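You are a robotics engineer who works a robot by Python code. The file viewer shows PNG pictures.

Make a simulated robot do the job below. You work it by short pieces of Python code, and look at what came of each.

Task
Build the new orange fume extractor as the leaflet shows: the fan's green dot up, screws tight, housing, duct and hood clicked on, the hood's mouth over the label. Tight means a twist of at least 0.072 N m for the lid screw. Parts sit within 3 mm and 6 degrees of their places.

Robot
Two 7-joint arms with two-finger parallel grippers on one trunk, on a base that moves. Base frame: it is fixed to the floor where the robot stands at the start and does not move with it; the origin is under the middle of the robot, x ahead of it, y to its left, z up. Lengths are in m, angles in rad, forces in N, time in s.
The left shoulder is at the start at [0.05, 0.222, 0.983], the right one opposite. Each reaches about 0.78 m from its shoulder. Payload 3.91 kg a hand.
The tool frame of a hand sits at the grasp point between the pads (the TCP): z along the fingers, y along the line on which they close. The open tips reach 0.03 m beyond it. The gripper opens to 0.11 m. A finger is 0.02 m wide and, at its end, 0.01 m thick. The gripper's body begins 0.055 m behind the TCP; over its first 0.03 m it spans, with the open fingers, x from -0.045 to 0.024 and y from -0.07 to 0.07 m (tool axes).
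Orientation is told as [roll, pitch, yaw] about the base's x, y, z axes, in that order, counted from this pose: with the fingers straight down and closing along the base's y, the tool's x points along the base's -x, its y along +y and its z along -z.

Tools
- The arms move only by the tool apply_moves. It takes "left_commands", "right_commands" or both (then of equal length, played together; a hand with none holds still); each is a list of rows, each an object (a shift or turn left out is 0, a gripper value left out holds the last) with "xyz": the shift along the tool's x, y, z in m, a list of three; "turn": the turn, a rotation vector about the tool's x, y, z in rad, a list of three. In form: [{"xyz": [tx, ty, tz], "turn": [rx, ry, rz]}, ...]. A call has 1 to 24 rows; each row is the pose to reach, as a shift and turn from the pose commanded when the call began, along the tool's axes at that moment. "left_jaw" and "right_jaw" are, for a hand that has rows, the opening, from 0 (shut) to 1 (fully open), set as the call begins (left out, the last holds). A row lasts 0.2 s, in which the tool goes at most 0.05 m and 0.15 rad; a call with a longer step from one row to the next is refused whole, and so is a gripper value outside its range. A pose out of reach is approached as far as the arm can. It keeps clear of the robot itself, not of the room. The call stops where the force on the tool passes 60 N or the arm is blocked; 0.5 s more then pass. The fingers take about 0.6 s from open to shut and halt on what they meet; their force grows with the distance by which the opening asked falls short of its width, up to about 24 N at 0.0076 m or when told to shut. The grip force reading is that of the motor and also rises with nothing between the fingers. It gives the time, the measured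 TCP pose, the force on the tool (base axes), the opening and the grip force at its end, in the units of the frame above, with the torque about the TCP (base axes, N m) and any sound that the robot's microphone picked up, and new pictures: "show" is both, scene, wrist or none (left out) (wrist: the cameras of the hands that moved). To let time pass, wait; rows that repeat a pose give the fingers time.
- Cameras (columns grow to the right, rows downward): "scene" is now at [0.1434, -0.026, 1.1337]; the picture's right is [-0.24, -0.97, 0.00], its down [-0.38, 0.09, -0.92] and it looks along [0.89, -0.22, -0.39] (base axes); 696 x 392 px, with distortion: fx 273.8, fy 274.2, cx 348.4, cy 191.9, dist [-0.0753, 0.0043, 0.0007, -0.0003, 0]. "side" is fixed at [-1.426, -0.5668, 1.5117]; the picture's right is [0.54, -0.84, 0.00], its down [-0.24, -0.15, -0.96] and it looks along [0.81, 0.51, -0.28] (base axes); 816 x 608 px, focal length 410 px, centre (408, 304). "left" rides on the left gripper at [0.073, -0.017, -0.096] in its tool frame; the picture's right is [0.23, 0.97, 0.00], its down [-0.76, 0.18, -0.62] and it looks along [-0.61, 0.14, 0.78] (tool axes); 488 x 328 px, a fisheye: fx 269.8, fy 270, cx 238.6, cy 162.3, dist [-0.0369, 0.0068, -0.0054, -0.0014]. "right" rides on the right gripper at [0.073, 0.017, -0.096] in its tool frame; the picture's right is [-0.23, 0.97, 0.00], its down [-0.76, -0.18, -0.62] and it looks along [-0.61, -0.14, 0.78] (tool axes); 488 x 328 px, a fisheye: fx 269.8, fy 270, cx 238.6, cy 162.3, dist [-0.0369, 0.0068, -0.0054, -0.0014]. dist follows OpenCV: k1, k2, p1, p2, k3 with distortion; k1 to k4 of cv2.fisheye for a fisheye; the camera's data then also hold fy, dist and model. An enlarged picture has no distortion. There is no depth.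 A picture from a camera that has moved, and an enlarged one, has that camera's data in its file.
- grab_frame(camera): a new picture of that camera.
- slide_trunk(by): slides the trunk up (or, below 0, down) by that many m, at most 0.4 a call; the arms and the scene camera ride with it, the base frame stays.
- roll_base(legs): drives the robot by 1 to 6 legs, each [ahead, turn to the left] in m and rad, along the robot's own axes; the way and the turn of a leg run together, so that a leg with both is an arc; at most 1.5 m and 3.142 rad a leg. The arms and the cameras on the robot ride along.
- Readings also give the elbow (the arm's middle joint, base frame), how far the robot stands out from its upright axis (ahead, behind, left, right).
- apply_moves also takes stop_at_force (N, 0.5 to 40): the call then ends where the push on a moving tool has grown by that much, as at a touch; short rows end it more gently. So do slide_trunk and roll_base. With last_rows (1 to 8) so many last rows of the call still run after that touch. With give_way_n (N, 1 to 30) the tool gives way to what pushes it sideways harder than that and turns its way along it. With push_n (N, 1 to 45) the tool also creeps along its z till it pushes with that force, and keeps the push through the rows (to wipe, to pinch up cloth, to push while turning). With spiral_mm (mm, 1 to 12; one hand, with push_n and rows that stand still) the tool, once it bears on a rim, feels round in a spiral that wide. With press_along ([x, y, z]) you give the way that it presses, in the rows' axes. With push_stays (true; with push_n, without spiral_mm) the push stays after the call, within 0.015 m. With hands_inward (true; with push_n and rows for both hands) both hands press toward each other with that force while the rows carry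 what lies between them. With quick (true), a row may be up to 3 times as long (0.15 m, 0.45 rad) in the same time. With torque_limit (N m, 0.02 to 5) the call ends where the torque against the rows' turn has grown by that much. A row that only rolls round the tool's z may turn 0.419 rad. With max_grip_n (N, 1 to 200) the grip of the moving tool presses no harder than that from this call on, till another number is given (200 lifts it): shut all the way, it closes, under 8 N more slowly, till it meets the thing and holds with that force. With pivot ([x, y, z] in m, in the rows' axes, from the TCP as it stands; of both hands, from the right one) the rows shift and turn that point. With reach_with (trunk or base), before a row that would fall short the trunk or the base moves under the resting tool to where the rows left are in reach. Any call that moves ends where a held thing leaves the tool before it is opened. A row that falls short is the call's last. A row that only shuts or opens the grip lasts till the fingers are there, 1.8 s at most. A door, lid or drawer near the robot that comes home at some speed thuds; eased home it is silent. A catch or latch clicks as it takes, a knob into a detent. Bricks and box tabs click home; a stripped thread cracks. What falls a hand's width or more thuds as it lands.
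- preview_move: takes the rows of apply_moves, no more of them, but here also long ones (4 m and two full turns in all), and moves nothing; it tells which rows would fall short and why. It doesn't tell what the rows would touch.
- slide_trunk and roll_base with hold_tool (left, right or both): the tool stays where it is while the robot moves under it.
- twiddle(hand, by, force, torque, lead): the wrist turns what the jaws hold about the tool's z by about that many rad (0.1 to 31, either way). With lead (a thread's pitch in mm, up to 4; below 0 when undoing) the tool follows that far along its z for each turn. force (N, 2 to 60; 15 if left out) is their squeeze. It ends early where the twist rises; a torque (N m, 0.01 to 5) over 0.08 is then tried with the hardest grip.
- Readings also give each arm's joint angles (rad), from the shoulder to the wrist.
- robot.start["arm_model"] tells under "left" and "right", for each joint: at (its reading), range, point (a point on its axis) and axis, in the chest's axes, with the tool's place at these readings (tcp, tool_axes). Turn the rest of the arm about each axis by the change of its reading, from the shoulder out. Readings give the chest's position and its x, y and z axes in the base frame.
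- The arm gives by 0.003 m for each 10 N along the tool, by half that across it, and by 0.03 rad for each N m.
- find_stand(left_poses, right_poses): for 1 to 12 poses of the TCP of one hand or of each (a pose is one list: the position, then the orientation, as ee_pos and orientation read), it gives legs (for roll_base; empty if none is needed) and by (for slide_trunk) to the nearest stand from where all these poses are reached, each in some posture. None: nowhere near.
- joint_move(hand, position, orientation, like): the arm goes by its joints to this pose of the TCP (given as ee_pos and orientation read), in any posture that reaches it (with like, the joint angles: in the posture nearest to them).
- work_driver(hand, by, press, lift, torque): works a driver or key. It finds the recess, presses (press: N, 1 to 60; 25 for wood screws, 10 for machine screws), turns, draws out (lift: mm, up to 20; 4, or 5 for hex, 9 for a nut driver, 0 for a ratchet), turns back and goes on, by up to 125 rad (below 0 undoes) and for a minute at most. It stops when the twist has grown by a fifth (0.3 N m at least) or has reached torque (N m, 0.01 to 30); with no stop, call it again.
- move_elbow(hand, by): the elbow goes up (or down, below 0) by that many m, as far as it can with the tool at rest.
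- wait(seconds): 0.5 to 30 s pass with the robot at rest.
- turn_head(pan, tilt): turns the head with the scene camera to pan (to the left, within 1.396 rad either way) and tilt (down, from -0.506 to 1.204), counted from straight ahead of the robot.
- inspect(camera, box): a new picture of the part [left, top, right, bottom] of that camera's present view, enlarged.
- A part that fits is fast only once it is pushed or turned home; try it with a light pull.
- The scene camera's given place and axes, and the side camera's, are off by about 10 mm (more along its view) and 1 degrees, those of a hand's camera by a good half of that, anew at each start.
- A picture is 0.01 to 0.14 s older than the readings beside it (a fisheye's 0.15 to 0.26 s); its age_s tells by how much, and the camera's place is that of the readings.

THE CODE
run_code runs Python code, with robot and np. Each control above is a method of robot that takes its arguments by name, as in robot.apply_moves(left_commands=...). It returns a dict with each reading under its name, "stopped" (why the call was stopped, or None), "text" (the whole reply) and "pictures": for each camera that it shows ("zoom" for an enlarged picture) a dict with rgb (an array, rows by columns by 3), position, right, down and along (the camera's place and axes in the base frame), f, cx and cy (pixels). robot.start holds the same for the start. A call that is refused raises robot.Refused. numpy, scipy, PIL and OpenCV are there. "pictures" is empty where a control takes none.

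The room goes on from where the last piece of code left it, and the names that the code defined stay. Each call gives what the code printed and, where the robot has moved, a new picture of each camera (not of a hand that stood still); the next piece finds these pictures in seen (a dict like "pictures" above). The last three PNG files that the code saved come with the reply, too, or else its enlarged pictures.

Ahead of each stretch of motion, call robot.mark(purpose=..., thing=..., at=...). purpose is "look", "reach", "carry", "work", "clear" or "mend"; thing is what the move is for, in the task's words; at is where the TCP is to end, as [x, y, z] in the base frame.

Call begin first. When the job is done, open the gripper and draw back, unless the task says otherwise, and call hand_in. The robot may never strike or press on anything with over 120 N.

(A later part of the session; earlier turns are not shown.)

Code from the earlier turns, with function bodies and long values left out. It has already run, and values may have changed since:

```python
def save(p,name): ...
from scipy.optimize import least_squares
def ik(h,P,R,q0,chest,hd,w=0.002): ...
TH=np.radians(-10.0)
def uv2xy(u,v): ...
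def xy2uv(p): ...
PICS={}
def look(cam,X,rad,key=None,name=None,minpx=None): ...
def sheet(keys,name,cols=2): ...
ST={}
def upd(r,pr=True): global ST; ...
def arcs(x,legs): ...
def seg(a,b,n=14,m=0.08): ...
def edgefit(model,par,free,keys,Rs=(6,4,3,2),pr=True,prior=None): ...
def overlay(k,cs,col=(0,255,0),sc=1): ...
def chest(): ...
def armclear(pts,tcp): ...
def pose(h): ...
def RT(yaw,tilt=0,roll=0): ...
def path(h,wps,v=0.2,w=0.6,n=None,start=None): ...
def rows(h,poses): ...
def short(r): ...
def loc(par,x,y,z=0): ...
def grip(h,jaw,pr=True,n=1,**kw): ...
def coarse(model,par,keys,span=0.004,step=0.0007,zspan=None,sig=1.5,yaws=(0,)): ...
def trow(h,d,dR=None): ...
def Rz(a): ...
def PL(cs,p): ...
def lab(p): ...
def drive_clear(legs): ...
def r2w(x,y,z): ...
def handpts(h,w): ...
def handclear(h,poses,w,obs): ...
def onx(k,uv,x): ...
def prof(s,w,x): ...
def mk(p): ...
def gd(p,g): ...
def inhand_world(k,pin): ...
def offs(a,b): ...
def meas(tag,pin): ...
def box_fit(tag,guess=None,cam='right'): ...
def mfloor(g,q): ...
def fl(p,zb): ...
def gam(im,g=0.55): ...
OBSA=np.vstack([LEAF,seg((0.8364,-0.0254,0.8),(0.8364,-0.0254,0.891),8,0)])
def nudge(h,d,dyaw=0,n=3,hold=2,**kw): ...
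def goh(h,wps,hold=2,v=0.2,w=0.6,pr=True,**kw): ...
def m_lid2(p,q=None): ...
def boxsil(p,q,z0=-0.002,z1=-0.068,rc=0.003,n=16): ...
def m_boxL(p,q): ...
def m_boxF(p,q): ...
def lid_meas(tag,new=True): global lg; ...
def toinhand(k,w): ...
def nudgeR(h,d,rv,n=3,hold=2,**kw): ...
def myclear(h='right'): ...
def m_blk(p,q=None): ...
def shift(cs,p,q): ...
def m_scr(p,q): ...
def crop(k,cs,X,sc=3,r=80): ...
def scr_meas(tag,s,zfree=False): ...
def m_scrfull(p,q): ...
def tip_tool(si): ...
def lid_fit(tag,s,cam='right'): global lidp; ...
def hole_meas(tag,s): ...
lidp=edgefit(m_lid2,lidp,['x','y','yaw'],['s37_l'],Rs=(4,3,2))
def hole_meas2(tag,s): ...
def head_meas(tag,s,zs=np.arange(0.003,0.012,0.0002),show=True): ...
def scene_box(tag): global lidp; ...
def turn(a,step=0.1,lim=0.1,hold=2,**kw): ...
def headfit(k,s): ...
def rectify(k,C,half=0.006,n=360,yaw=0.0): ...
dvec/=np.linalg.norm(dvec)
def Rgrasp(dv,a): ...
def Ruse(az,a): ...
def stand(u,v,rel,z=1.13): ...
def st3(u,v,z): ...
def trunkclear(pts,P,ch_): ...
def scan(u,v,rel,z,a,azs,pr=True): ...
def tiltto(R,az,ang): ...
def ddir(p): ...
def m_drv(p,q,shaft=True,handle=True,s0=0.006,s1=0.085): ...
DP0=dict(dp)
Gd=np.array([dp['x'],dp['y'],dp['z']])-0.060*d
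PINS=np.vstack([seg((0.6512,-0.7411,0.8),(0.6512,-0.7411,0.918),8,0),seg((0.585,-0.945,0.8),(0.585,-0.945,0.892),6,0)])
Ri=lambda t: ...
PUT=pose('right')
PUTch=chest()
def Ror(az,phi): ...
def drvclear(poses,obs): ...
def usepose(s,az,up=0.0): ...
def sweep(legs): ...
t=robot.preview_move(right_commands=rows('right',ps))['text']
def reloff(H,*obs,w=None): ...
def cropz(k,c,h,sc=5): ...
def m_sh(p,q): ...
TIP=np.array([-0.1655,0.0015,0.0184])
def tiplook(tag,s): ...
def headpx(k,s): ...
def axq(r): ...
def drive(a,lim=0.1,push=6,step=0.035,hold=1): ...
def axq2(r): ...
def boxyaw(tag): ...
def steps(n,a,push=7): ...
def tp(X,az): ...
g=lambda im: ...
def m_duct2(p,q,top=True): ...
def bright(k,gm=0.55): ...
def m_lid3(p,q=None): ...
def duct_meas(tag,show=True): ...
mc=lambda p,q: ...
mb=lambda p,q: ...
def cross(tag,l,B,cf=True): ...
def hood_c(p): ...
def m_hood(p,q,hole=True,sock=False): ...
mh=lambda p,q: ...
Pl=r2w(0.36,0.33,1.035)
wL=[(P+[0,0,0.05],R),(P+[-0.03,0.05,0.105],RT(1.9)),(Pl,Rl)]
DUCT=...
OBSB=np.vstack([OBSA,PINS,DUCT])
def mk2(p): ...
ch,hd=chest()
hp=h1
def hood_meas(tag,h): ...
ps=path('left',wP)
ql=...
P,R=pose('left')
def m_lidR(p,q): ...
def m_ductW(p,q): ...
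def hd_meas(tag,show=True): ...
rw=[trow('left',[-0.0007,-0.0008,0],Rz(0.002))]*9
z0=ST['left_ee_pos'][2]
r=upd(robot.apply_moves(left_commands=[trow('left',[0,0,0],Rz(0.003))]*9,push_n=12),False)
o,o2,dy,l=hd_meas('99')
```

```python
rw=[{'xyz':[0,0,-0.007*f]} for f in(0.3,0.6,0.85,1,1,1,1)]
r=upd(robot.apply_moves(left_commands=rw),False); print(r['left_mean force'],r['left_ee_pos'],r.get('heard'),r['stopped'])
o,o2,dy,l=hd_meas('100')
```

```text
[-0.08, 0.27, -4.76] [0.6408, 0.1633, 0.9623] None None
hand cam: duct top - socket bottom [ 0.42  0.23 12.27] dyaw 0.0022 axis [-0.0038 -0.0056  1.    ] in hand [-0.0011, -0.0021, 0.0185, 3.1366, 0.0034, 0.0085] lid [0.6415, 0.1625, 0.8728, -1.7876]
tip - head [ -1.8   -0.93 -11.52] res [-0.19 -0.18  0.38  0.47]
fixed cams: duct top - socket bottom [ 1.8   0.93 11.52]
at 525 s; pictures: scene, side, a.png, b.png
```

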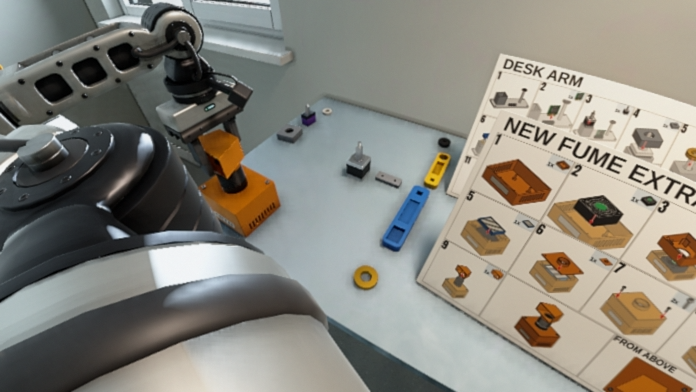

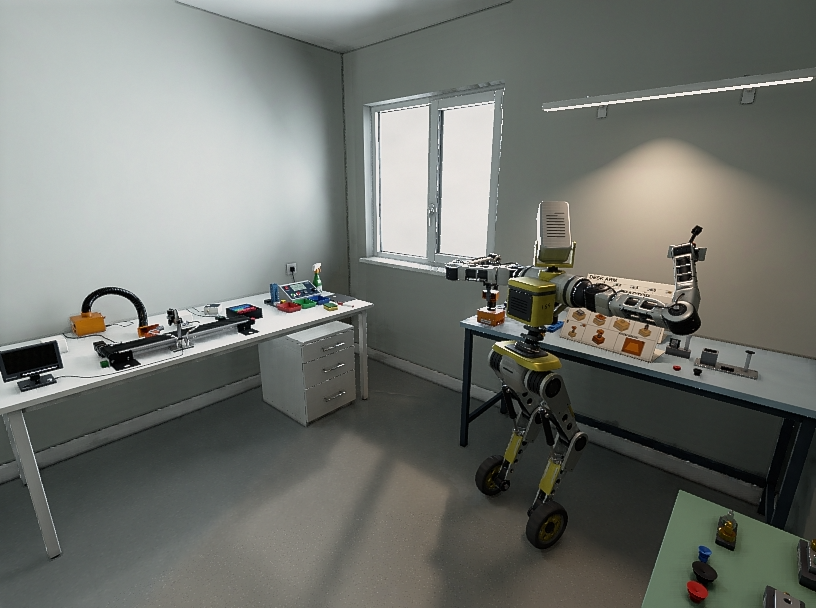

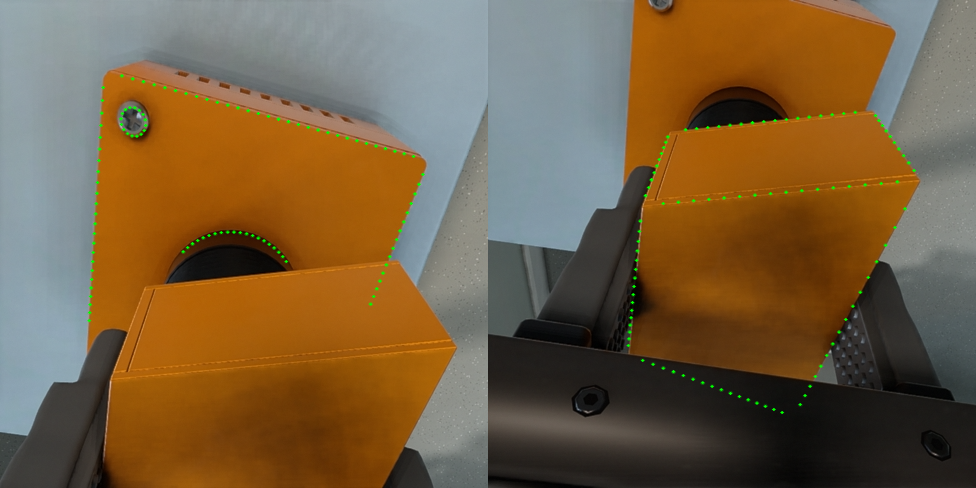

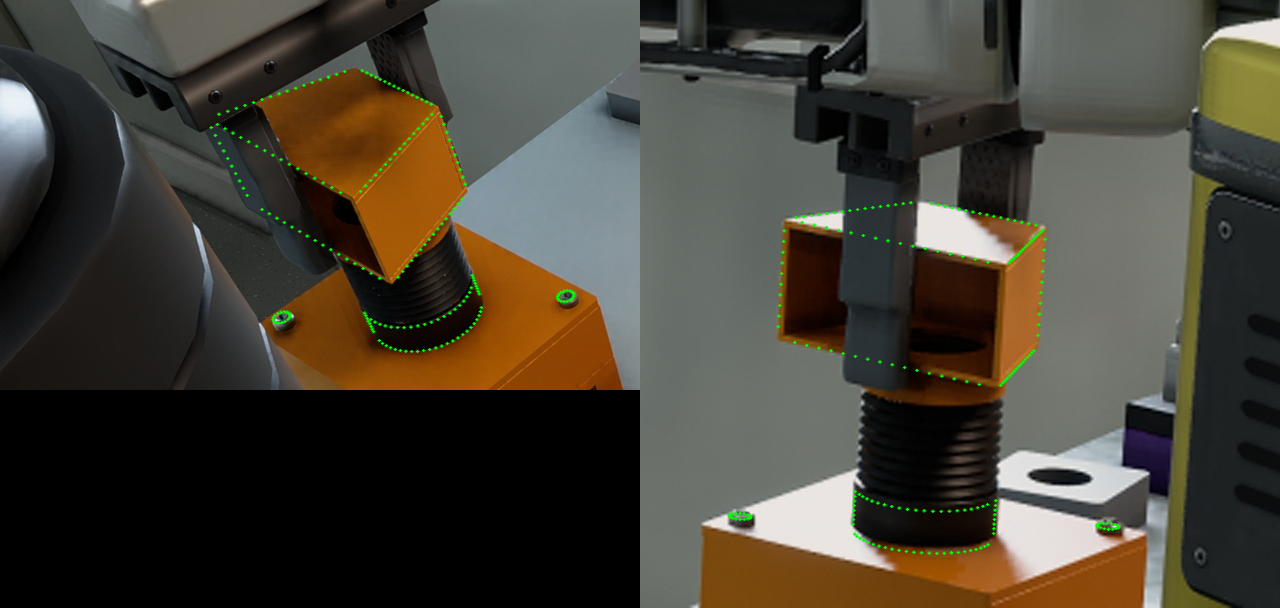

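```python
rw=[{'xyz':[0,0,0.0027*f]} for f in(0.4,0.8,1,1)]
r=upd(robot.apply_moves(left_commands=rw),False); print(r['left_mean force'],r['left_ee_pos'],r.get('heard'))
P,R=pose('left'); ch,hd=chest(); print(((P-ch*[1,1,0])@Rz(hd)).round(3))
Pl=r2w(0.17,0.40,1.06); wL=[(P+[0,0,0.055],R),(P+[-0.008,-0.008,0.092],R),(Pl,RT(1.3))]
ql=np.array(ST['left_joint angles']); ps=path('left',wL,v=0.15)
for Pp,Rr in ps:
    ql,e,pts=ik('left',Pp,Rr,ql,ch,hd); print(round(e,4),ql.round(2),pts[3][2].round(2))
HOOD=np.array([loc(dict(lidp,z=0.979),c[0],c[1],z) for c in np.vstack([seg(a,b,6,0) for a,b in zip(hood_c(hp),np.roll(hood_c(hp),1,0))]) for z in(0,-0.02,-0.042)]); OBSB=np.vstack([OBSA,PINS,DUCT,HOOD])
print(handclear('left',ps,0.08,OBSB)); t=robot.preview_move(left_commands=rows('left',ps))['text']; print(t)
```

```text
Traceback (most recent call last):
  File "code193", line 2, in <module>
    r=upd(robot.apply_moves(left_commands=rw),False); print(r['left_mean force'],r['left_ee_pos'],r.get('heard'))
                                                            ~^^^^^^^^^^^^^^^^^^^
KeyError: 'left_mean force'
at 526 s; pictures: scene, side
```

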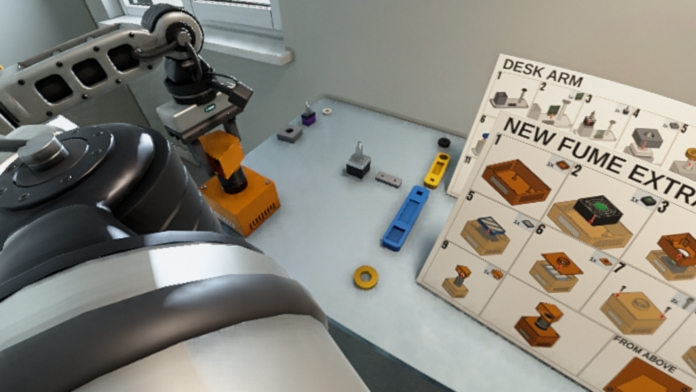

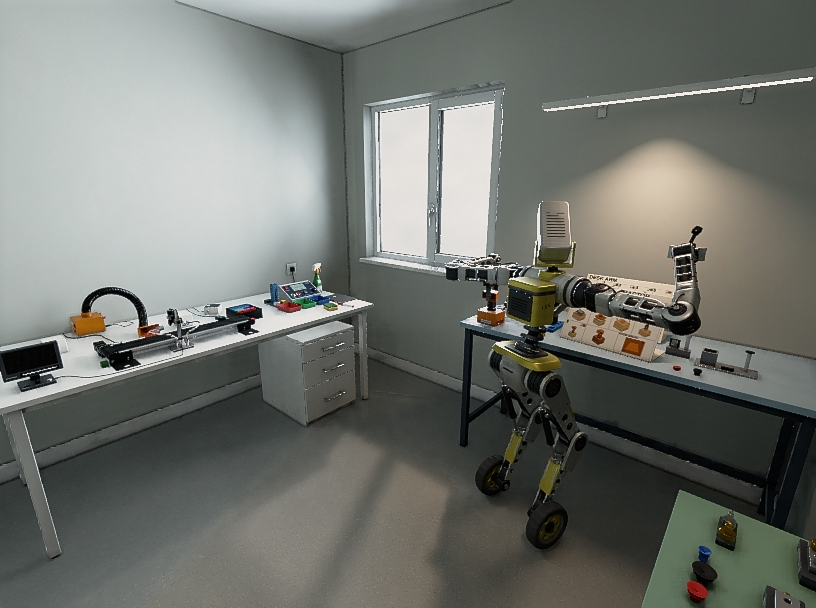

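```python
print(ST['left_ft_force'],ST['left_ee_pos'])
P,R=pose('left'); ch,hd=chest(); print(((P-ch*[1,1,0])@Rz(hd)).round(3))
Pl=r2w(0.19,0.44,1.055); wL=[(P+[0,0,0.055],R),(P+[-0.004,-0.01,0.088],R),(Pl,RT(1.3))]
ql=np.array(ST['left_joint angles']); ps=path('left',wL,v=0.15)
for Pp,Rr in ps:
    ql,e,pts=ik('left',Pp,Rr,ql,ch,hd); print(round(e,4),ql.round(2),pts[3][2].round(2))
HOOD=np.array([loc(dict(lidp,z=0.979),c[0],c[1],z) for c in np.vstack([seg(a,b,6,0) for a,b in zip(hood_c(hp),np.roll(hood_c(hp),1,0))]) for z in(0,-0.02,-0.042)]); OBSB=np.vstack([OBSA,PINS,DUCT,HOOD])
print(handclear('left',ps,0.08,OBSB)); t=robot.preview_move(left_commands=rows('left',ps))['text']; print(t)
```

```text
[-0.1, 0.1, 0.7] [0.64, 0.163, 0.9613]
[0.152 0.507 0.961]
0.0 [ 1.61  2.28 -1.44  2.19 -1.5   1.71 -1.34] 1.13
0.0 [ 1.61  2.27 -1.36  2.17 -1.46  1.78 -1.33] 1.13
0.0 [ 1.61  2.24 -1.26  2.15 -1.4   1.87 -1.32] 1.13
0.0 [ 1.6   2.21 -1.17  2.16 -1.34  1.93 -1.26] 1.13
0.0 [ 1.6   2.17 -1.15  2.19 -1.31  1.94 -1.21] 1.13
0.0 [ 1.59  2.12 -1.12  2.24 -1.28  1.94 -1.12] 1.14
0.0 [ 1.58  2.05 -1.11  2.27 -1.26  1.93 -1.03] 1.14
[0.013 0.015 0.022 0.042 0.046 0.046 0.049]
every row is in reach
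at 526 s; pictures: scene, side
```

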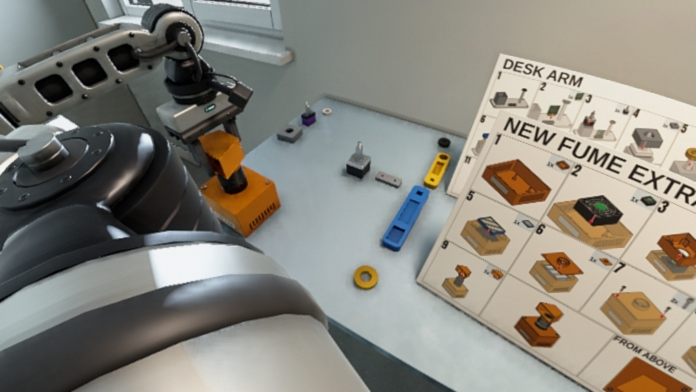

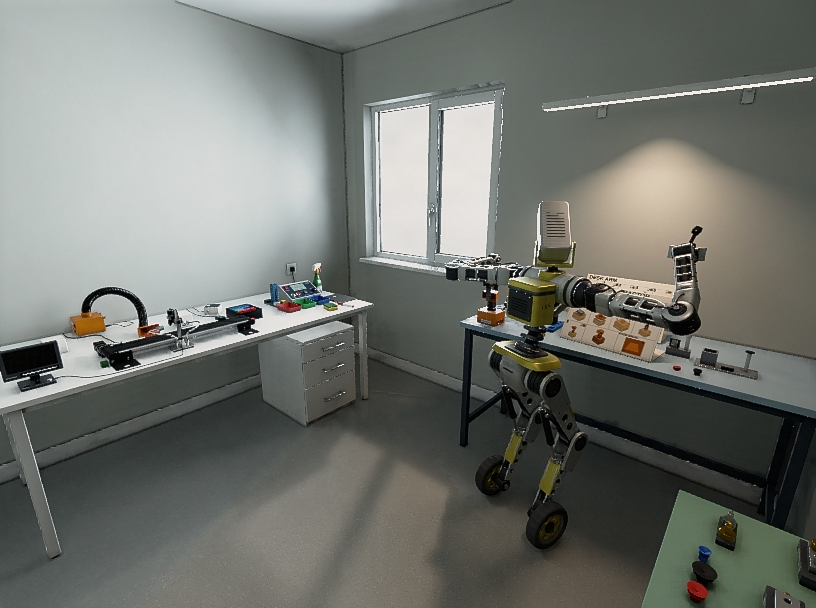

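```python
robot.mark(purpose='clear',thing='hood',at=list(Pl))
r=grip('left',0.75,n=2,pr=False)
r=goh('left',wL,v=0.15,hold=1); print(r['stands out'])
Lc=np.array([lidp['x'],lidp['y'],0.8715])
look('left',Lc+[0,0,0.07],0.1,'l101'); look('scene',Lc+[0,0,0.03],0.11,'s101'); look('side',Lc+[0,0,0.02],0.11,'d101')
hw=dict(hp,x=lidp['x'],y=lidp['y'],z=0.9788,yaw=lidp['yaw'])
mt_=lambda p,q:PL([seg(a,b,16,0.08) for a,b in zip(hood_c(p),np.roll(hood_c(p),1,0))],p)
a=coarse(mh,hw,['s101'],span=0.003,step=0.0005,zspan=0.002); a=edgefit(mh,a,['x','y','z','yaw'],['l101','s101','d101'],Rs=(5,3,2))
b=edgefit(m_ductW,dict(lidp,z=0.8715),['x','y','z','yaw'],['s101','d101'],Rs=(5,3,2))
sheet([overlay('l101',lambda q:mh(a,q)),overlay('s101',lambda q:mh(a,q)+m_ductW(b,q))],'a.png'); save(PICS['d101'],'b.png')
```

```text
t 528.8 stopped: None
  > left joints allow a turn about the tool's z of: [1.92, -4.363]
  > stops so far: 2
  left [0.6363, 0.0863, 1.0553] [0.002, 0.005, 1.299] F [0.5, -0.7, 0.1] T [0.0, 0.02, 0.0] w 0.0823 g 0.1 
     q [1.25, 2.169, -0.923, 2.267, -1.182, 1.737, -1.114] el [0.4139, 0.2599, 1.1906]
  right [0.4408, -0.6735, 1.2844] [-0.001, 1.456, 3.009] F [0.1, 0.2, -1.1] T [0.01, 0.02, -0.01] w 0.033 g 24.1 
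     q [1.848, 1.642, -1.11, 2.187, 1.63, -0.757, -2.805] el [0.019, -0.6642, 1.1387]
  chest [0.2493, -0.1937, 1.1305]
[0.448, 0.293, 0.542, 0.582]
{'x': 0.6415, 'y': 0.1616, 'z': 0.9791, 'yaw': -1.7855, 'Wf': 0.0873, 'Wb': 0.0494, 'D': 0.0546, 'yf': 0.029, 'Hb': 0.0423, 't': 0.002, 'rh': 0.0163, 'rx': 0.0, 'ry': 0.0} n 312 med 0.5
{'x': 0.6431, 'y': 0.1612, 'z': 0.8725, 'yaw': -1.7999, 'L': 0.1159, 'W': 0.0998, 'hx': 0.048, 'hy': 0.0399, 'hr': 0.0027, 'ch': 0.0142, 'ro': 0.0195, 'ri': 0.0175, 'rx': 0.0, 'ry': 0.0} n 159 med 0.65
at 529 s; pictures: scene, left, side, a.png, b.png
```

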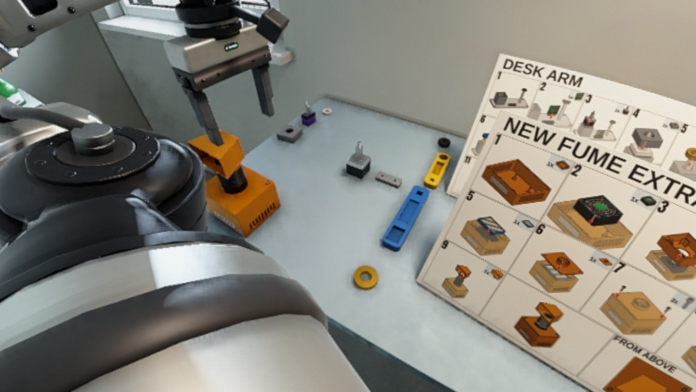

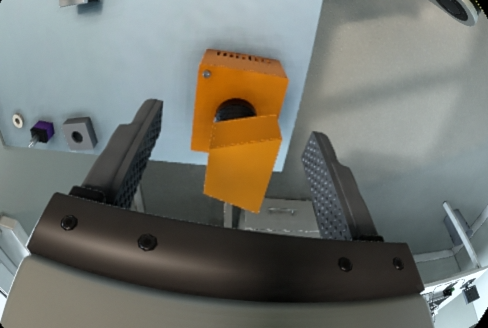

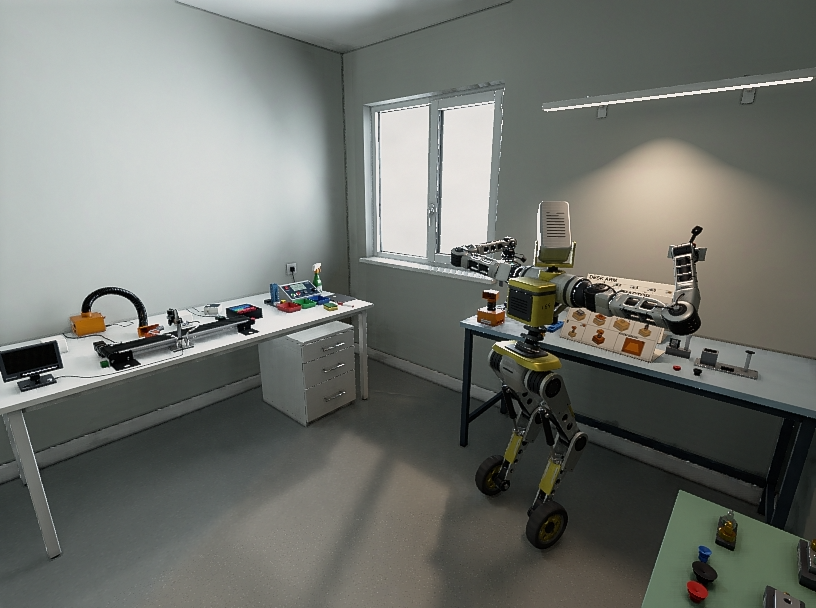

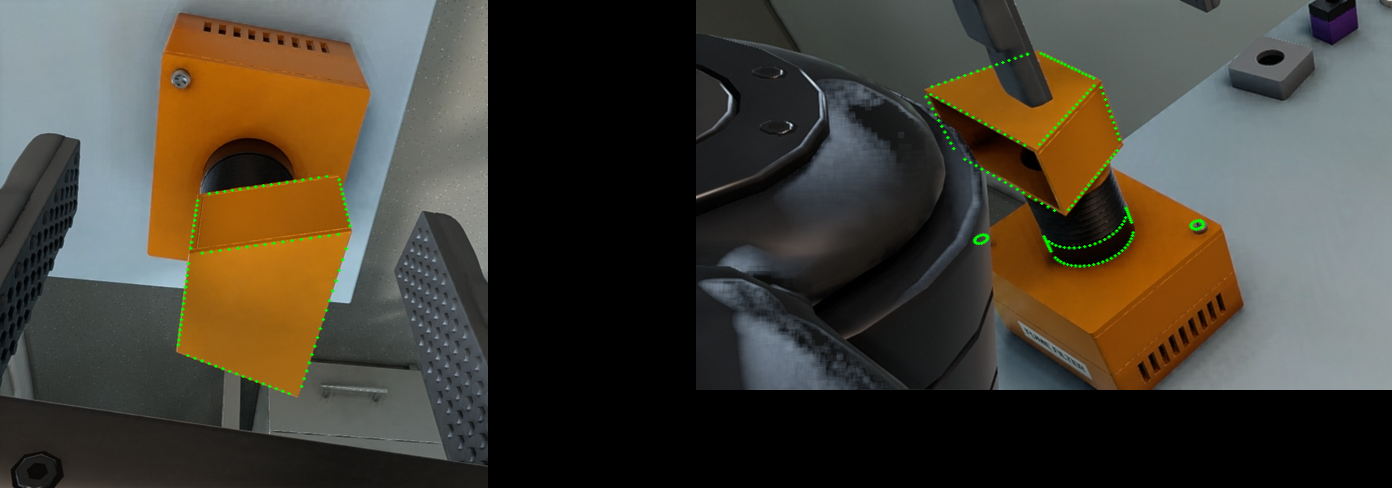

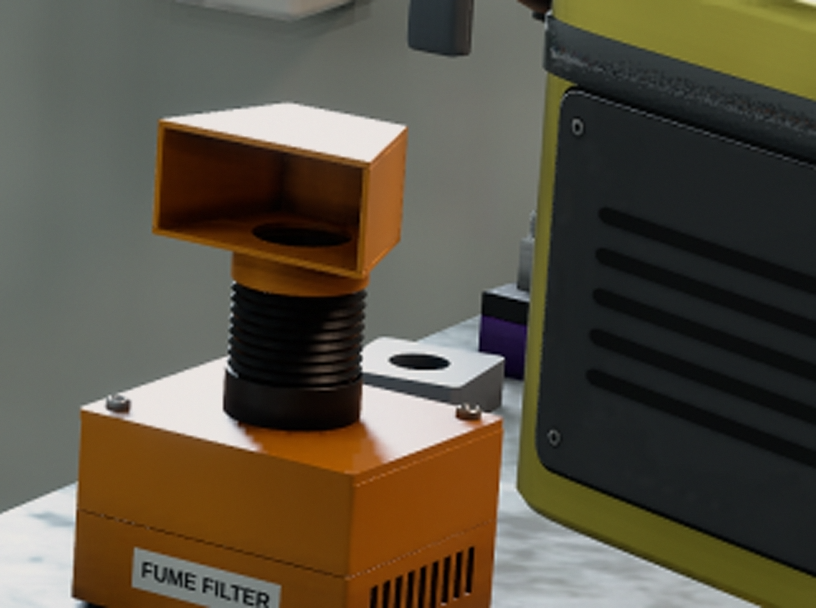

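```python
ch,hd=chest(); x0=np.array([ch[0],ch[1],hd]); xt=np.r_[PUTch[0][:2],PUTch[1]]; print(xy2uv(xt[:2]),xt[2]-TH)
for s1_,t1 in((-0.14,1.9),(-0.22,1.8),(-0.26,1.7),(-0.28,1.55),(-0.3,1.4)):
    def mk3(p): return [[s1_,t1],[p[0],0.0],[p[1],xt[2]-hd-t1]]
    s=least_squares(lambda p:(arcs(x0,mk3(p))-xt)[:2],[-0.3,0.3]); lg=np.round(mk3(s.x),3).tolist(); print(lg); drive_clear(lg); sweep(lg)
```

```text
[-0.2262 -0.8891] 0.4338212741850679
[[-0.14, 1.9], [-0.451, 0.0], [0.229, -1.102]]
[ 0.1394 -0.2416  1.3615] [-0.331  -0.6195] 0.104
[ 0.0457 -0.6828  1.3615] [-0.3467 -1.0703] 0.094
[ 0.1957 -0.5251  0.2595] [-0.2264 -0.889 ] 0.094
driver, right, left hand clearance; most right v; rear u [ 0.075  0.186  0.046 -1.129 -0.612]
driver, right, left hand clearance; most right v; rear u [ 0.162  0.248  0.77  -1.365 -0.487]
driver, right, left hand clearance; most right v; rear u [ 0.06   0.185  0.338 -1.365 -0.584]
[[-0.22, 1.8], [-0.578, 0.0], [0.434, -1.002]]
[ 0.0702 -0.2614  1.2615] [-0.3958 -0.651 ] 0.153
[-0.1058 -0.812   1.2615] [-0.4734 -1.2238] 0.153
[ 0.1957 -0.5252  0.2595] [-0.2264 -0.889 ] 0.153
driver, right, left hand clearance; most right v; rear u [ 0.1    0.194  0.046 -1.129 -0.658]
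driver, right, left hand clearance; most right v; rear u [ 0.201  0.292  0.804 -1.529 -0.641]
driver, right, left hand clearance; most right v; rear u [ 0.064  0.194  0.338 -1.529 -0.678]
[[-0.26, 1.7], [-0.701, 0.0], [0.607, -0.902]]
[ 0.0306 -0.2641  1.1615] [-0.4343 -0.6606] 0.186
[-0.2484 -0.9072  1.1615] [-0.5974 -1.3423] 0.186
[ 0.1963 -0.5246  0.2595] [-0.2259 -0.8883] 0.186
driver, right, left hand clearance; most right v; rear u [ 0.116  0.203  0.046 -1.129 -0.69 ]
driver, right, left hand clearance; most right v; rear u [ 0.232  0.3    0.806 -1.655 -0.791]
driver, right, left hand clearance; most right v; rear u [ 0.074  0.2    0.337 -1.655 -0.797]
[[-0.28, 1.55], [-0.908, 0.0], [0.857, -0.752]]
[ 0.0035 -0.2529  1.0115] [-0.4629 -0.6542] 0.22
[-0.4783 -1.0226  1.0115] [-0.8037 -1.4958] 0.22
[ 0.1953 -0.5258  0.2595] [-0.2267 -0.8897] 0.22
driver, right, left hand clearance; most right v; rear u [ 0.13   0.212  0.046 -1.129 -0.72 ]
driver, right, left hand clearance; most right v; rear u [ 0.268  0.292  0.776 -1.813 -1.033]
driver, right, left hand clearance; most right v; rear u [ 0.088  0.201  0.339 -1.813 -1.033]
[[-0.3, 1.4], [-1.213, 0.0], [1.209, -0.602]]
[-0.0232 -0.2381  0.8615] [-0.4918 -0.6443] 0.247
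[-0.8133 -1.1585  0.8615] [-1.11   -1.6879] 0.247
[ 0.1954 -0.5255  0.2595] [-0.2266 -0.8894] 0.23
driver, right, left hand clearance; most right v; rear u [ 0.146  0.225  0.046 -1.129 -0.757]
driver, right, left hand clearance; most right v; rear u [ 0.29   0.291  0.743 -2.004 -1.37 ]
driver, right, left hand clearance; most right v; rear u [ 0.1    0.201  0.338 -2.004 -1.37 ]
at 529 s; pictures: none, as the robot has not moved
```

```python
ch,hd=chest(); P,R=pose('right'); azc=np.arctan2(R[1,2],R[0,2]); print(azc-hd)
Pt2=r2w(0.41,-0.17,1.19)
wA=[(r2w(0.43,-0.26,1.26),Ror(hd-0.3,0.85)),(Pt2,Ror(hd-1.3,0.2))]
ps=path('right',wA,v=0.22,w=0.7); q=np.array(ST['right_joint angles']); print(len(ps))
for Pp,Rr in ps:
    q,e,pts=ik('right',Pp,Rr,q,ch,hd); print(round(e,4),q.round(2),((pts[3]-ch*[1,1,0])@Rz(hd)).round(2),round(armclear(pts,Pp),3))
print(drvclear(ps,OBSB)); print(handclear('right',ps,0.033,OBSB)); print('tip in chest frame',((ps[-1][0]+ps[-1][1]@TIP-ch*[1,1,0])@Rz(hd)).round(3))
print(robot.preview_move(right_commands=rows('right',ps))['text'])
c2,h2_=PUTch; st2=(c2*[1,1,0]+Rz(h2_)@np.array([0.41,-0.17,1.19]),Ror(h2_-1.3,0.2)); PPu,RPu=PUT; az0=np.arctan2(RPu[1,0],RPu[0,0])
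wB=[(np.array([0.70,-0.76,1.165]),Ror(az0+0.55,0.12)),(np.array([0.765,-0.885,1.05]),Ror(az0+0.3,0.04)),(PPu+[-0.03,-0.012,0.09],RPu),(PPu+[0,0,0.012],RPu)]
ps2=path('right',wB,v=0.22,w=0.7,start=st2)
for Pp,Rr in ps2:
    q,e,pts=ik('right',Pp,Rr,q,c2,h2_); print(round(e,4),q.round(2),xy2uv(pts[3]).round(2),pts[3][2].round(2),round(armclear(pts,Pp),3))
print(drvclear(ps2,OBSB)); print(handclear('right',ps2,0.033,OBSB))
```

```text
0.40694707021669907
18
0.0 [ 1.86  1.6  -1.09  2.19  1.54 -0.86 -2.68] [ 0.06 -0.52  1.14] 0.295
0.0 [ 1.89  1.53 -1.08  2.2   1.46 -1.   -2.56] [ 0.08 -0.52  1.15] 0.29
0.0 [ 1.92  1.45 -1.07  2.2   1.39 -1.15 -2.44] [ 0.1  -0.52  1.16] 0.285
0.0 [ 1.96  1.35 -1.08  2.18  1.34 -1.32 -2.34] [ 0.12 -0.51  1.17] 0.279
0.0 [ 2.    1.25 -1.11  2.16  1.31 -1.49 -2.24] [ 0.15 -0.5   1.18] 0.272
0.0 [ 2.04  1.14 -1.14  2.12  1.3  -1.64 -2.14] [ 0.17 -0.49  1.2 ] 0.265
0.0 [ 2.07  1.04 -1.19  2.06  1.3  -1.78 -2.05] [ 0.19 -0.47  1.22] 0.259
0.0 [ 2.1   0.94 -1.23  2.    1.32 -1.91 -1.96] [ 0.21 -0.45  1.23] 0.252
0.0 [ 2.1   0.87 -1.25  1.94  1.35 -1.99 -1.83] [ 0.22 -0.44  1.24] 0.245
0.0 [ 2.16  0.82 -1.34  1.88  1.43 -2.01 -1.68] [ 0.23 -0.43  1.26] 0.239
0.0 [ 2.22  0.77 -1.44  1.83  1.52 -2.01 -1.54] [ 0.23 -0.41  1.27] 0.232
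0.0 [ 2.26  0.72 -1.51  1.78  1.61 -2.01 -1.41] [ 0.23 -0.4   1.28] 0.226
0.0 [ 2.27  0.68 -1.56  1.73  1.69 -2.01 -1.29] [ 0.24 -0.39  1.29] 0.219
0.0 [ 2.28  0.65 -1.6   1.69  1.77 -2.01 -1.17] [ 0.24 -0.39  1.29] 0.213
0.0 [ 2.27  0.62 -1.61  1.65  1.84 -2.01 -1.07] [ 0.25 -0.38  1.29] 0.208
0.0 [ 2.25  0.6  -1.62  1.63  1.89 -2.01 -0.97] [ 0.25 -0.37  1.29] 0.203
0.0 [ 2.24  0.59 -1.62  1.61  1.94 -2.   -0.88] [ 0.25 -0.37  1.29] 0.199
0.0 [ 2.22  0.58 -1.62  1.6   1.99 -1.99 -0.81] [ 0.26 -0.37  1.29] 0.196
[0.206 0.208 0.21  0.213 0.217 0.221 0.223 0.223 0.22  0.216 0.211 0.206 0.201 0.195 0.19  0.183 0.175 0.168]
[0.263 0.257 0.251 0.243 0.236 0.228 0.22  0.213 0.206 0.199 0.193 0.186 0.179 0.173 0.167 0.162 0.158 0.156]
tip in chest frame [ 0.366 -0.018  1.139]
every row is in reach
0.0 [ 2.22  0.65 -1.63  1.62  1.97 -2.   -0.83] [ 0.16 -1.13] 1.28 0.129
0.0 [ 2.23  0.72 -1.65  1.63  1.95 -2.01 -0.87] [ 0.16 -1.16] 1.28 0.127
0.0 [ 2.24  0.8  -1.69  1.62  1.93 -2.01 -0.92] [ 0.15 -1.18] 1.27 0.127
0.0 [ 2.25  0.87 -1.73  1.61  1.9  -2.01 -0.98] [ 0.15 -1.2 ] 1.26 0.133
0.0 [ 2.25  0.94 -1.76  1.57  1.86 -2.01 -1.04] [ 0.15 -1.21] 1.25 0.146
0.0 [ 2.24  1.   -1.78  1.52  1.81 -2.   -1.11] [ 0.14 -1.23] 1.24 0.165
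0.0 [ 2.22  1.06 -1.8   1.47  1.76 -1.98 -1.17] [ 0.14 -1.24] 1.23 0.188
0.0 [ 2.19  1.12 -1.83  1.41  1.7  -1.93 -1.24] [ 0.13 -1.25] 1.21 0.216
0.0 [ 2.13  1.16 -1.86  1.34  1.67 -1.86 -1.29] [ 0.13 -1.26] 1.2 0.243
0.0 [ 2.06  1.16 -1.88  1.26  1.67 -1.77 -1.31] [ 0.14 -1.26] 1.19 0.255
0.0 [ 1.99  1.13 -1.91  1.21  1.67 -1.69 -1.26] [ 0.14 -1.25] 1.18 0.246
0.0 [ 1.9   1.09 -1.92  1.14  1.69 -1.6  -1.21] [ 0.15 -1.24] 1.17 0.24
0.0 [ 1.8   1.04 -1.94  1.05  1.7  -1.51 -1.16] [ 0.17 -1.23] 1.16 0.232
0.0 [ 1.71  0.98 -1.94  0.94  1.73 -1.44 -1.14] [ 0.18 -1.21] 1.15 0.225
0.0 [ 1.63  0.91 -1.93  0.82  1.76 -1.39 -1.18] [ 0.19 -1.19] 1.14 0.217
0.0 [ 1.55  0.84 -1.92  0.7   1.79 -1.35 -1.23] [ 0.19 -1.17] 1.12 0.209
0.0 [ 1.48  0.76 -1.9   0.56  1.82 -1.32 -1.28] [ 0.2  -1.15] 1.1 0.203
[0.107 0.102 0.094 0.085 0.075 0.065 0.063 0.074 0.103 0.134 0.108 0.085 0.08  0.094 0.106 0.118 0.128]
[0.097 0.096 0.094 0.102 0.118 0.139 0.166 0.188 0.188 0.186 0.18  0.171 0.154 0.148 0.147 0.151 0.153]
at 529 s; pictures: scene, side
```

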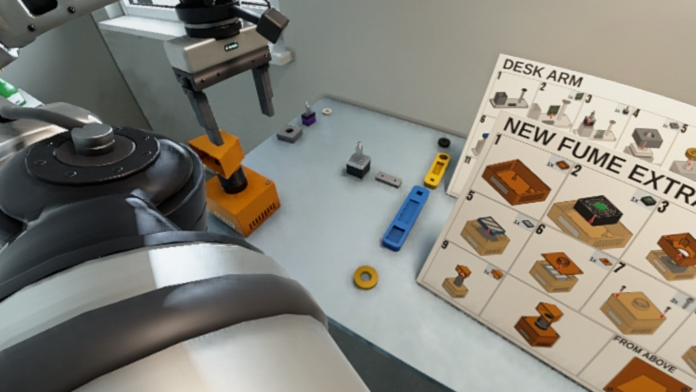

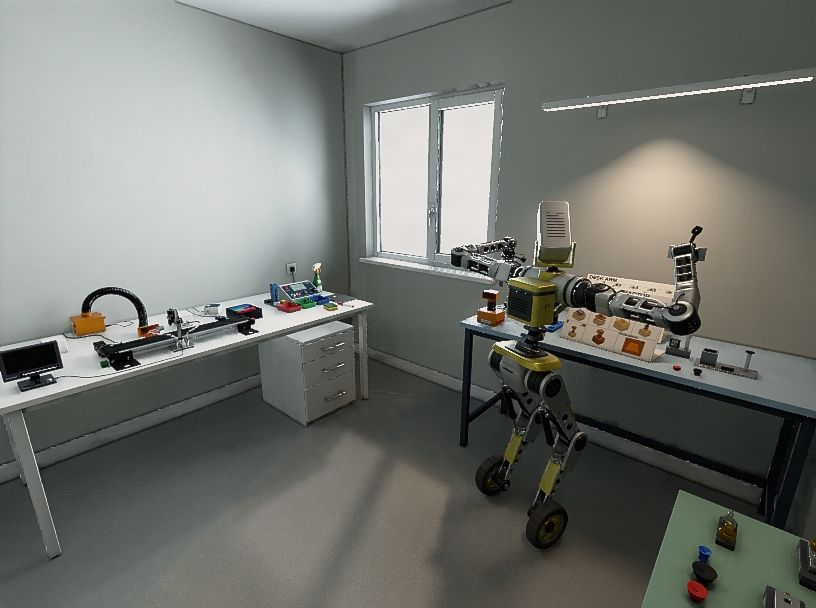

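```python
robot.mark(purpose='carry',thing='screwdriver',at=list(PPu))
r=upd(robot.apply_moves(right_commands=rows('right',ps)),False); short(r); print(r['stands out'])
r=upd(robot.turn_head(pan=-0.15,tilt=0.88),False)
ch,hd=chest(); x0=np.array([ch[0],ch[1],hd]); xt=np.r_[uv2xy(-0.222,-0.892),TH+0.44]
s1_,t1=-0.15,1.92
def mk3(p): return [[s1_,t1],[p[0],0.0],[p[1],xt[2]-hd-t1]]
s=least_squares(lambda p:(arcs(x0,mk3(p))-xt)[:2],[-0.3,0.3]); lg=np.round(mk3(s.x),3).tolist(); print(lg); drive_clear(lg); sweep(lg)
```

```text
t 532.9 stopped: None
  > right joints allow a turn about the tool's z of: [4.189, -2.094]
  > stops so far: 2
  left [0.6367, 0.0866, 1.0551] [0.002, 0.007, 1.298] F [0.4, -0.5, -0.3] T [0.0, 0.01, 0.0] w 0.0823 g 0.0 
     q [1.251, 2.171, -0.934, 2.269, -1.187, 1.728, -1.117] el [0.4142, 0.2608, 1.1891]
  right [0.514, -0.548, 1.1917] [0.003, 0.202, 1.299] F [-0.7, -1.2, -0.9] T [-0.06, -0.01, -0.02] w 0.033 g 23.8 
     q [2.449, 0.532, -1.943, 1.604, 2.15, -1.812, -0.895] el [0.2555, -0.6178, 1.3334]
  chest [0.25, -0.1942, 1.1333]
[0.466, 0.293, 0.542, 0.427]
[[-0.15, 1.92], [-0.454, 0.0], [0.236, -1.116]]
[ 0.1331 -0.2467  1.3814] [-0.3364 -0.6256] 0.142
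[ 0.0476 -0.6925  1.3814] [-0.3431 -1.0795] 0.142
[ 0.1999 -0.5283  0.2654] [-0.2217 -0.8913] 0.102
driver, right, left hand clearance; most right v; rear u [ 0.144  0.123  0.046 -1.13  -0.615]
driver, right, left hand clearance; most right v; rear u [ 0.272  0.282  0.783 -1.371 -0.477]
driver, right, left hand clearance; most right v; rear u [ 0.113  0.1    0.339 -1.371 -0.579]
at 535 s; pictures: scene, right, side
```

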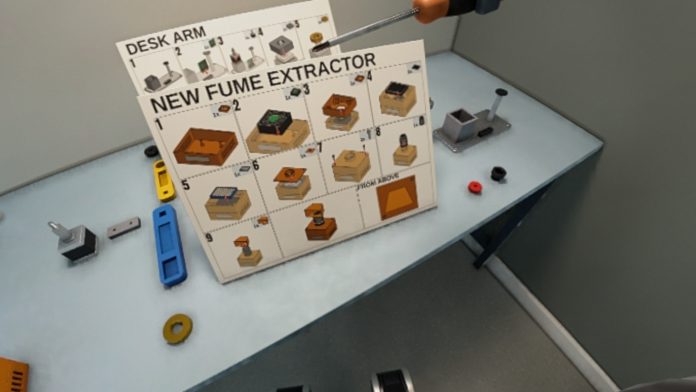

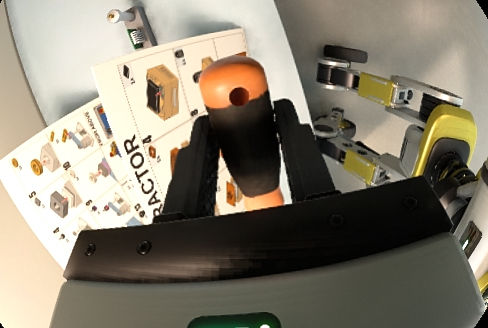

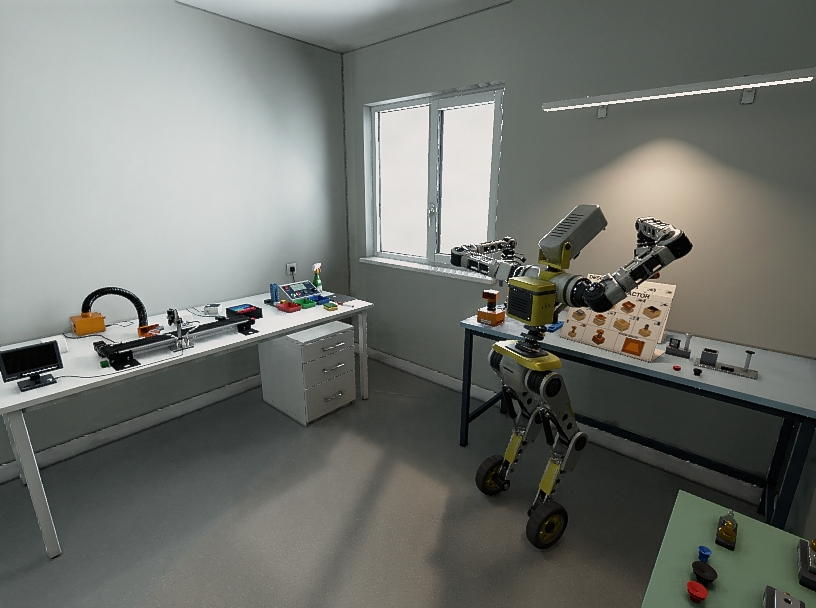

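```python
r=upd(robot.roll_base(legs=lg),False); short(r); ch,hd=chest(); print(xy2uv(ch),hd-TH,myclear('right'))
ps2=path('right',wB,v=0.22,w=0.7); q=np.array(ST['right_joint angles'])
for Pp,Rr in ps2+[PUT]:
    q,e,pts=ik('right',Pp,Rr,q,ch,hd); print(round(e,4),q.round(2),xy2uv(pts[3]).round(2),pts[3][2].round(2),round(armclear(pts,Pp),3))
print(drvclear(ps2,OBSB)); print(handclear('right',ps2,0.033,OBSB))
print(robot.preview_move(right_commands=rows('right',ps2+[PUT]))['text'])
```

```text
t 544.8 stopped: None
  > stops so far: 2
  > cut short: leg 1
  left [0.2562, -0.0546, 1.0557] [-0.001, 0.003, 2.096] F [-0.1, 0.1, -0.1] T [-0.01, 0.0, 0.01] w 0.0823 g 0.0 
     q [1.25, 2.173, -0.932, 2.269, -1.185, 1.728, -1.119] el [-0.0261, -0.0932, 1.1924]
  right [0.6255, -0.5872, 1.1901] [0.0, 0.197, 2.098] F [1.2, 0.1, -1.1] T [-0.04, -0.04, -0.02] w 0.033 g 24.0 
     q [2.445, 0.538, -1.937, 1.607, 2.147, -1.808, -0.894] el [0.4993, -0.8174, 1.332]
  chest [0.1886, -0.5301, 1.1314]
[-0.2325 -0.8951] 0.43372461717013755 0.13186344863612143
0.0 [ 2.45  0.6  -1.96  1.62  2.13 -1.82 -0.92] [ 0.12 -1.14] 1.32 0.129
0.0 [ 2.46  0.67 -1.98  1.62  2.1  -1.84 -0.95] [ 0.12 -1.16] 1.32 0.127
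0.0 [ 2.46  0.74 -2.01  1.6   2.06 -1.85 -1.  ] [ 0.12 -1.18] 1.31 0.126
0.0 [ 2.46  0.81 -2.03  1.58  2.02 -1.86 -1.04] [ 0.12 -1.2 ] 1.3 0.132
0.0 [ 2.45  0.87 -2.06  1.54  1.98 -1.87 -1.1 ] [ 0.12 -1.21] 1.28 0.145
0.0 [ 2.44  0.92 -2.09  1.49  1.93 -1.87 -1.16] [ 0.12 -1.23] 1.27 0.164
0.0 [ 2.42  0.98 -2.12  1.43  1.88 -1.85 -1.21] [ 0.12 -1.24] 1.26 0.188
0.0 [ 2.39  1.04 -2.15  1.37  1.84 -1.81 -1.27] [ 0.12 -1.25] 1.24 0.215
0.0 [ 2.33  1.08 -2.18  1.3   1.81 -1.75 -1.32] [ 0.12 -1.26] 1.23 0.242
0.0 [ 2.25  1.09 -2.2   1.23  1.81 -1.67 -1.34] [ 0.13 -1.25] 1.22 0.255
0.0 [ 2.16  1.06 -2.21  1.17  1.83 -1.59 -1.29] [ 0.14 -1.24] 1.21 0.246
0.0 [ 2.05  1.01 -2.22  1.1   1.85 -1.5  -1.24] [ 0.15 -1.23] 1.2 0.24
0.0 [ 1.94  0.96 -2.22  1.    1.88 -1.42 -1.2 ] [ 0.16 -1.22] 1.19 0.232
0.0 [ 1.82  0.9  -2.21  0.89  1.93 -1.36 -1.18] [ 0.18 -1.2 ] 1.17 0.225
0.0 [ 1.72  0.84 -2.19  0.76  1.96 -1.32 -1.22] [ 0.19 -1.18] 1.15 0.217
0.0 [ 1.61  0.76 -2.17  0.63  2.   -1.3  -1.28] [ 0.19 -1.16] 1.13 0.209
0.0 [ 1.52  0.68 -2.14  0.46  2.04 -1.29 -1.34] [ 0.2  -1.13] 1.11 0.195
0.0 [ 1.48  0.66 -2.13  0.41  2.06 -1.28 -1.37] [ 0.2  -1.13] 1.1 0.188
[0.109 0.103 0.095 0.086 0.075 0.065 0.063 0.074 0.102 0.134 0.108 0.085 0.08  0.094 0.106 0.118 0.128]
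[0.097 0.097 0.094 0.101 0.117 0.139 0.165 0.188 0.188 0.186 0.18  0.172 0.154 0.148 0.147 0.151 0.153]
every row is in reach
at 545 s; pictures: scene, right, left, side
```

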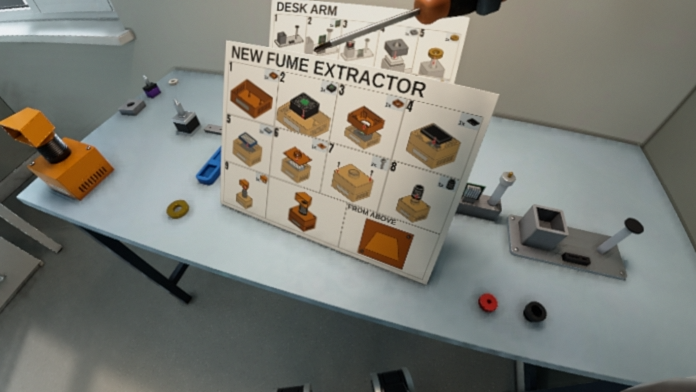

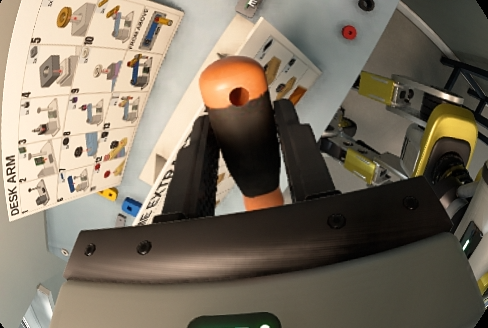

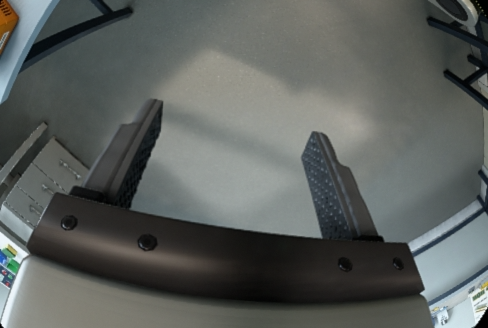

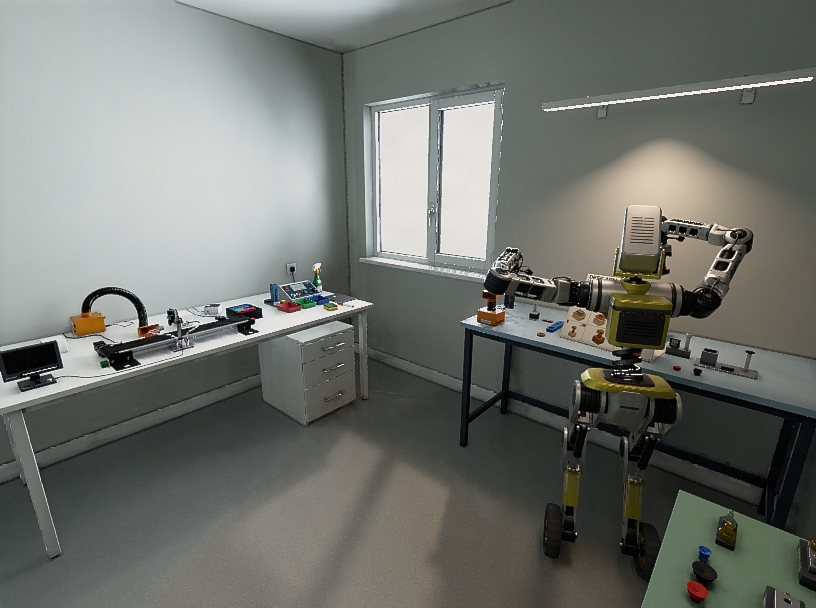

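```python
wB[-1]=(PPu+[-0.003,0,0.012],RPu)
r=goh('right',wB,v=0.22,w=0.7,hold=1); print(myclear())
P,R=pose('right'); look('scene',P+0.019*R[:,2]-0.02*R[:,0],0.08,'s102')
rw=[trow('right',[0,0,-0.002*(i+1)]) for i in range(9)]
r=upd(robot.apply_moves(right_commands=rw,stop_at_force=2.0),False); short(r)
look('scene',Gd+0.01*dvec,0.075,'s103'); look('side',Gd+0.05*dvec,0.13,'d103')
sheet(['s102',overlay('s103',lambda q:m_drv(DP0,q))],'a.png'); save(overlay('d103',lambda q:m_drv(DP0,q)),'b.png')
```

```text
t 548.8 stopped: None
  > right joints allow a turn about the tool's z of: [4.363, -1.571]
  > stops so far: 2
  left [0.2565, -0.0545, 1.0557] [-0.001, 0.003, 2.096] F [0.4, -0.2, 0.8] T [0.0, -0.01, 0.0] w 0.0823 g 0.0 
     q [1.251, 2.175, -0.941, 2.272, -1.19, 1.721, -1.119] el [-0.024, -0.0922, 1.193]
  right [0.8452, -0.8762, 0.8443] [0.001, 0.059, 1.335] F [-0.4, 0.0, 0.1] T [-0.01, -0.03, -0.01] w 0.033 g 23.9 
     q [1.491, 0.702, -2.028, 0.478, 1.948, -1.304, -1.33] el [0.5684, -0.8435, 1.104]
  chest [0.1894, -0.529, 1.1343]
0.198182094781043
t 550.9 stopped: stopped in row 8 (right hand): the force on the tool changed by as much as was asked; the commanded pose now lies on the row's line, as far along as the tool got
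  > right joints allow a turn about the tool's z of: [4.363, -1.571]
  > stops so far: 2
  > stopped in row 8 (right hand): the force on the tool changed by as much as was asked; the commanded pose now lies on the row's line, as far along as the tool got
  left [0.2564, -0.0544, 1.0556] [0.001, 0.003, 2.096] F [0.5, 0.3, -0.1] T [-0.01, 0.01, 0.03] w 0.0823 g 0.0 
     q [1.251, 2.175, -0.941, 2.272, -1.19, 1.721, -1.119] el [-0.024, -0.0922, 1.193]
  right [0.8446, -0.8752, 0.8333] [0.003, 0.059, 1.335] F [-0.2, 0.2, 0.4] T [-0.01, 0.0, 0.0] w 0.033 g 23.6 
     q [1.454, 0.679, -2.009, 0.431, 1.95, -1.295, -1.351] el [0.5683, -0.837, 1.0991]
  chest [0.1894, -0.5288, 1.1343]
at 551 s; pictures: scene, right, side, a.png, b.png
```

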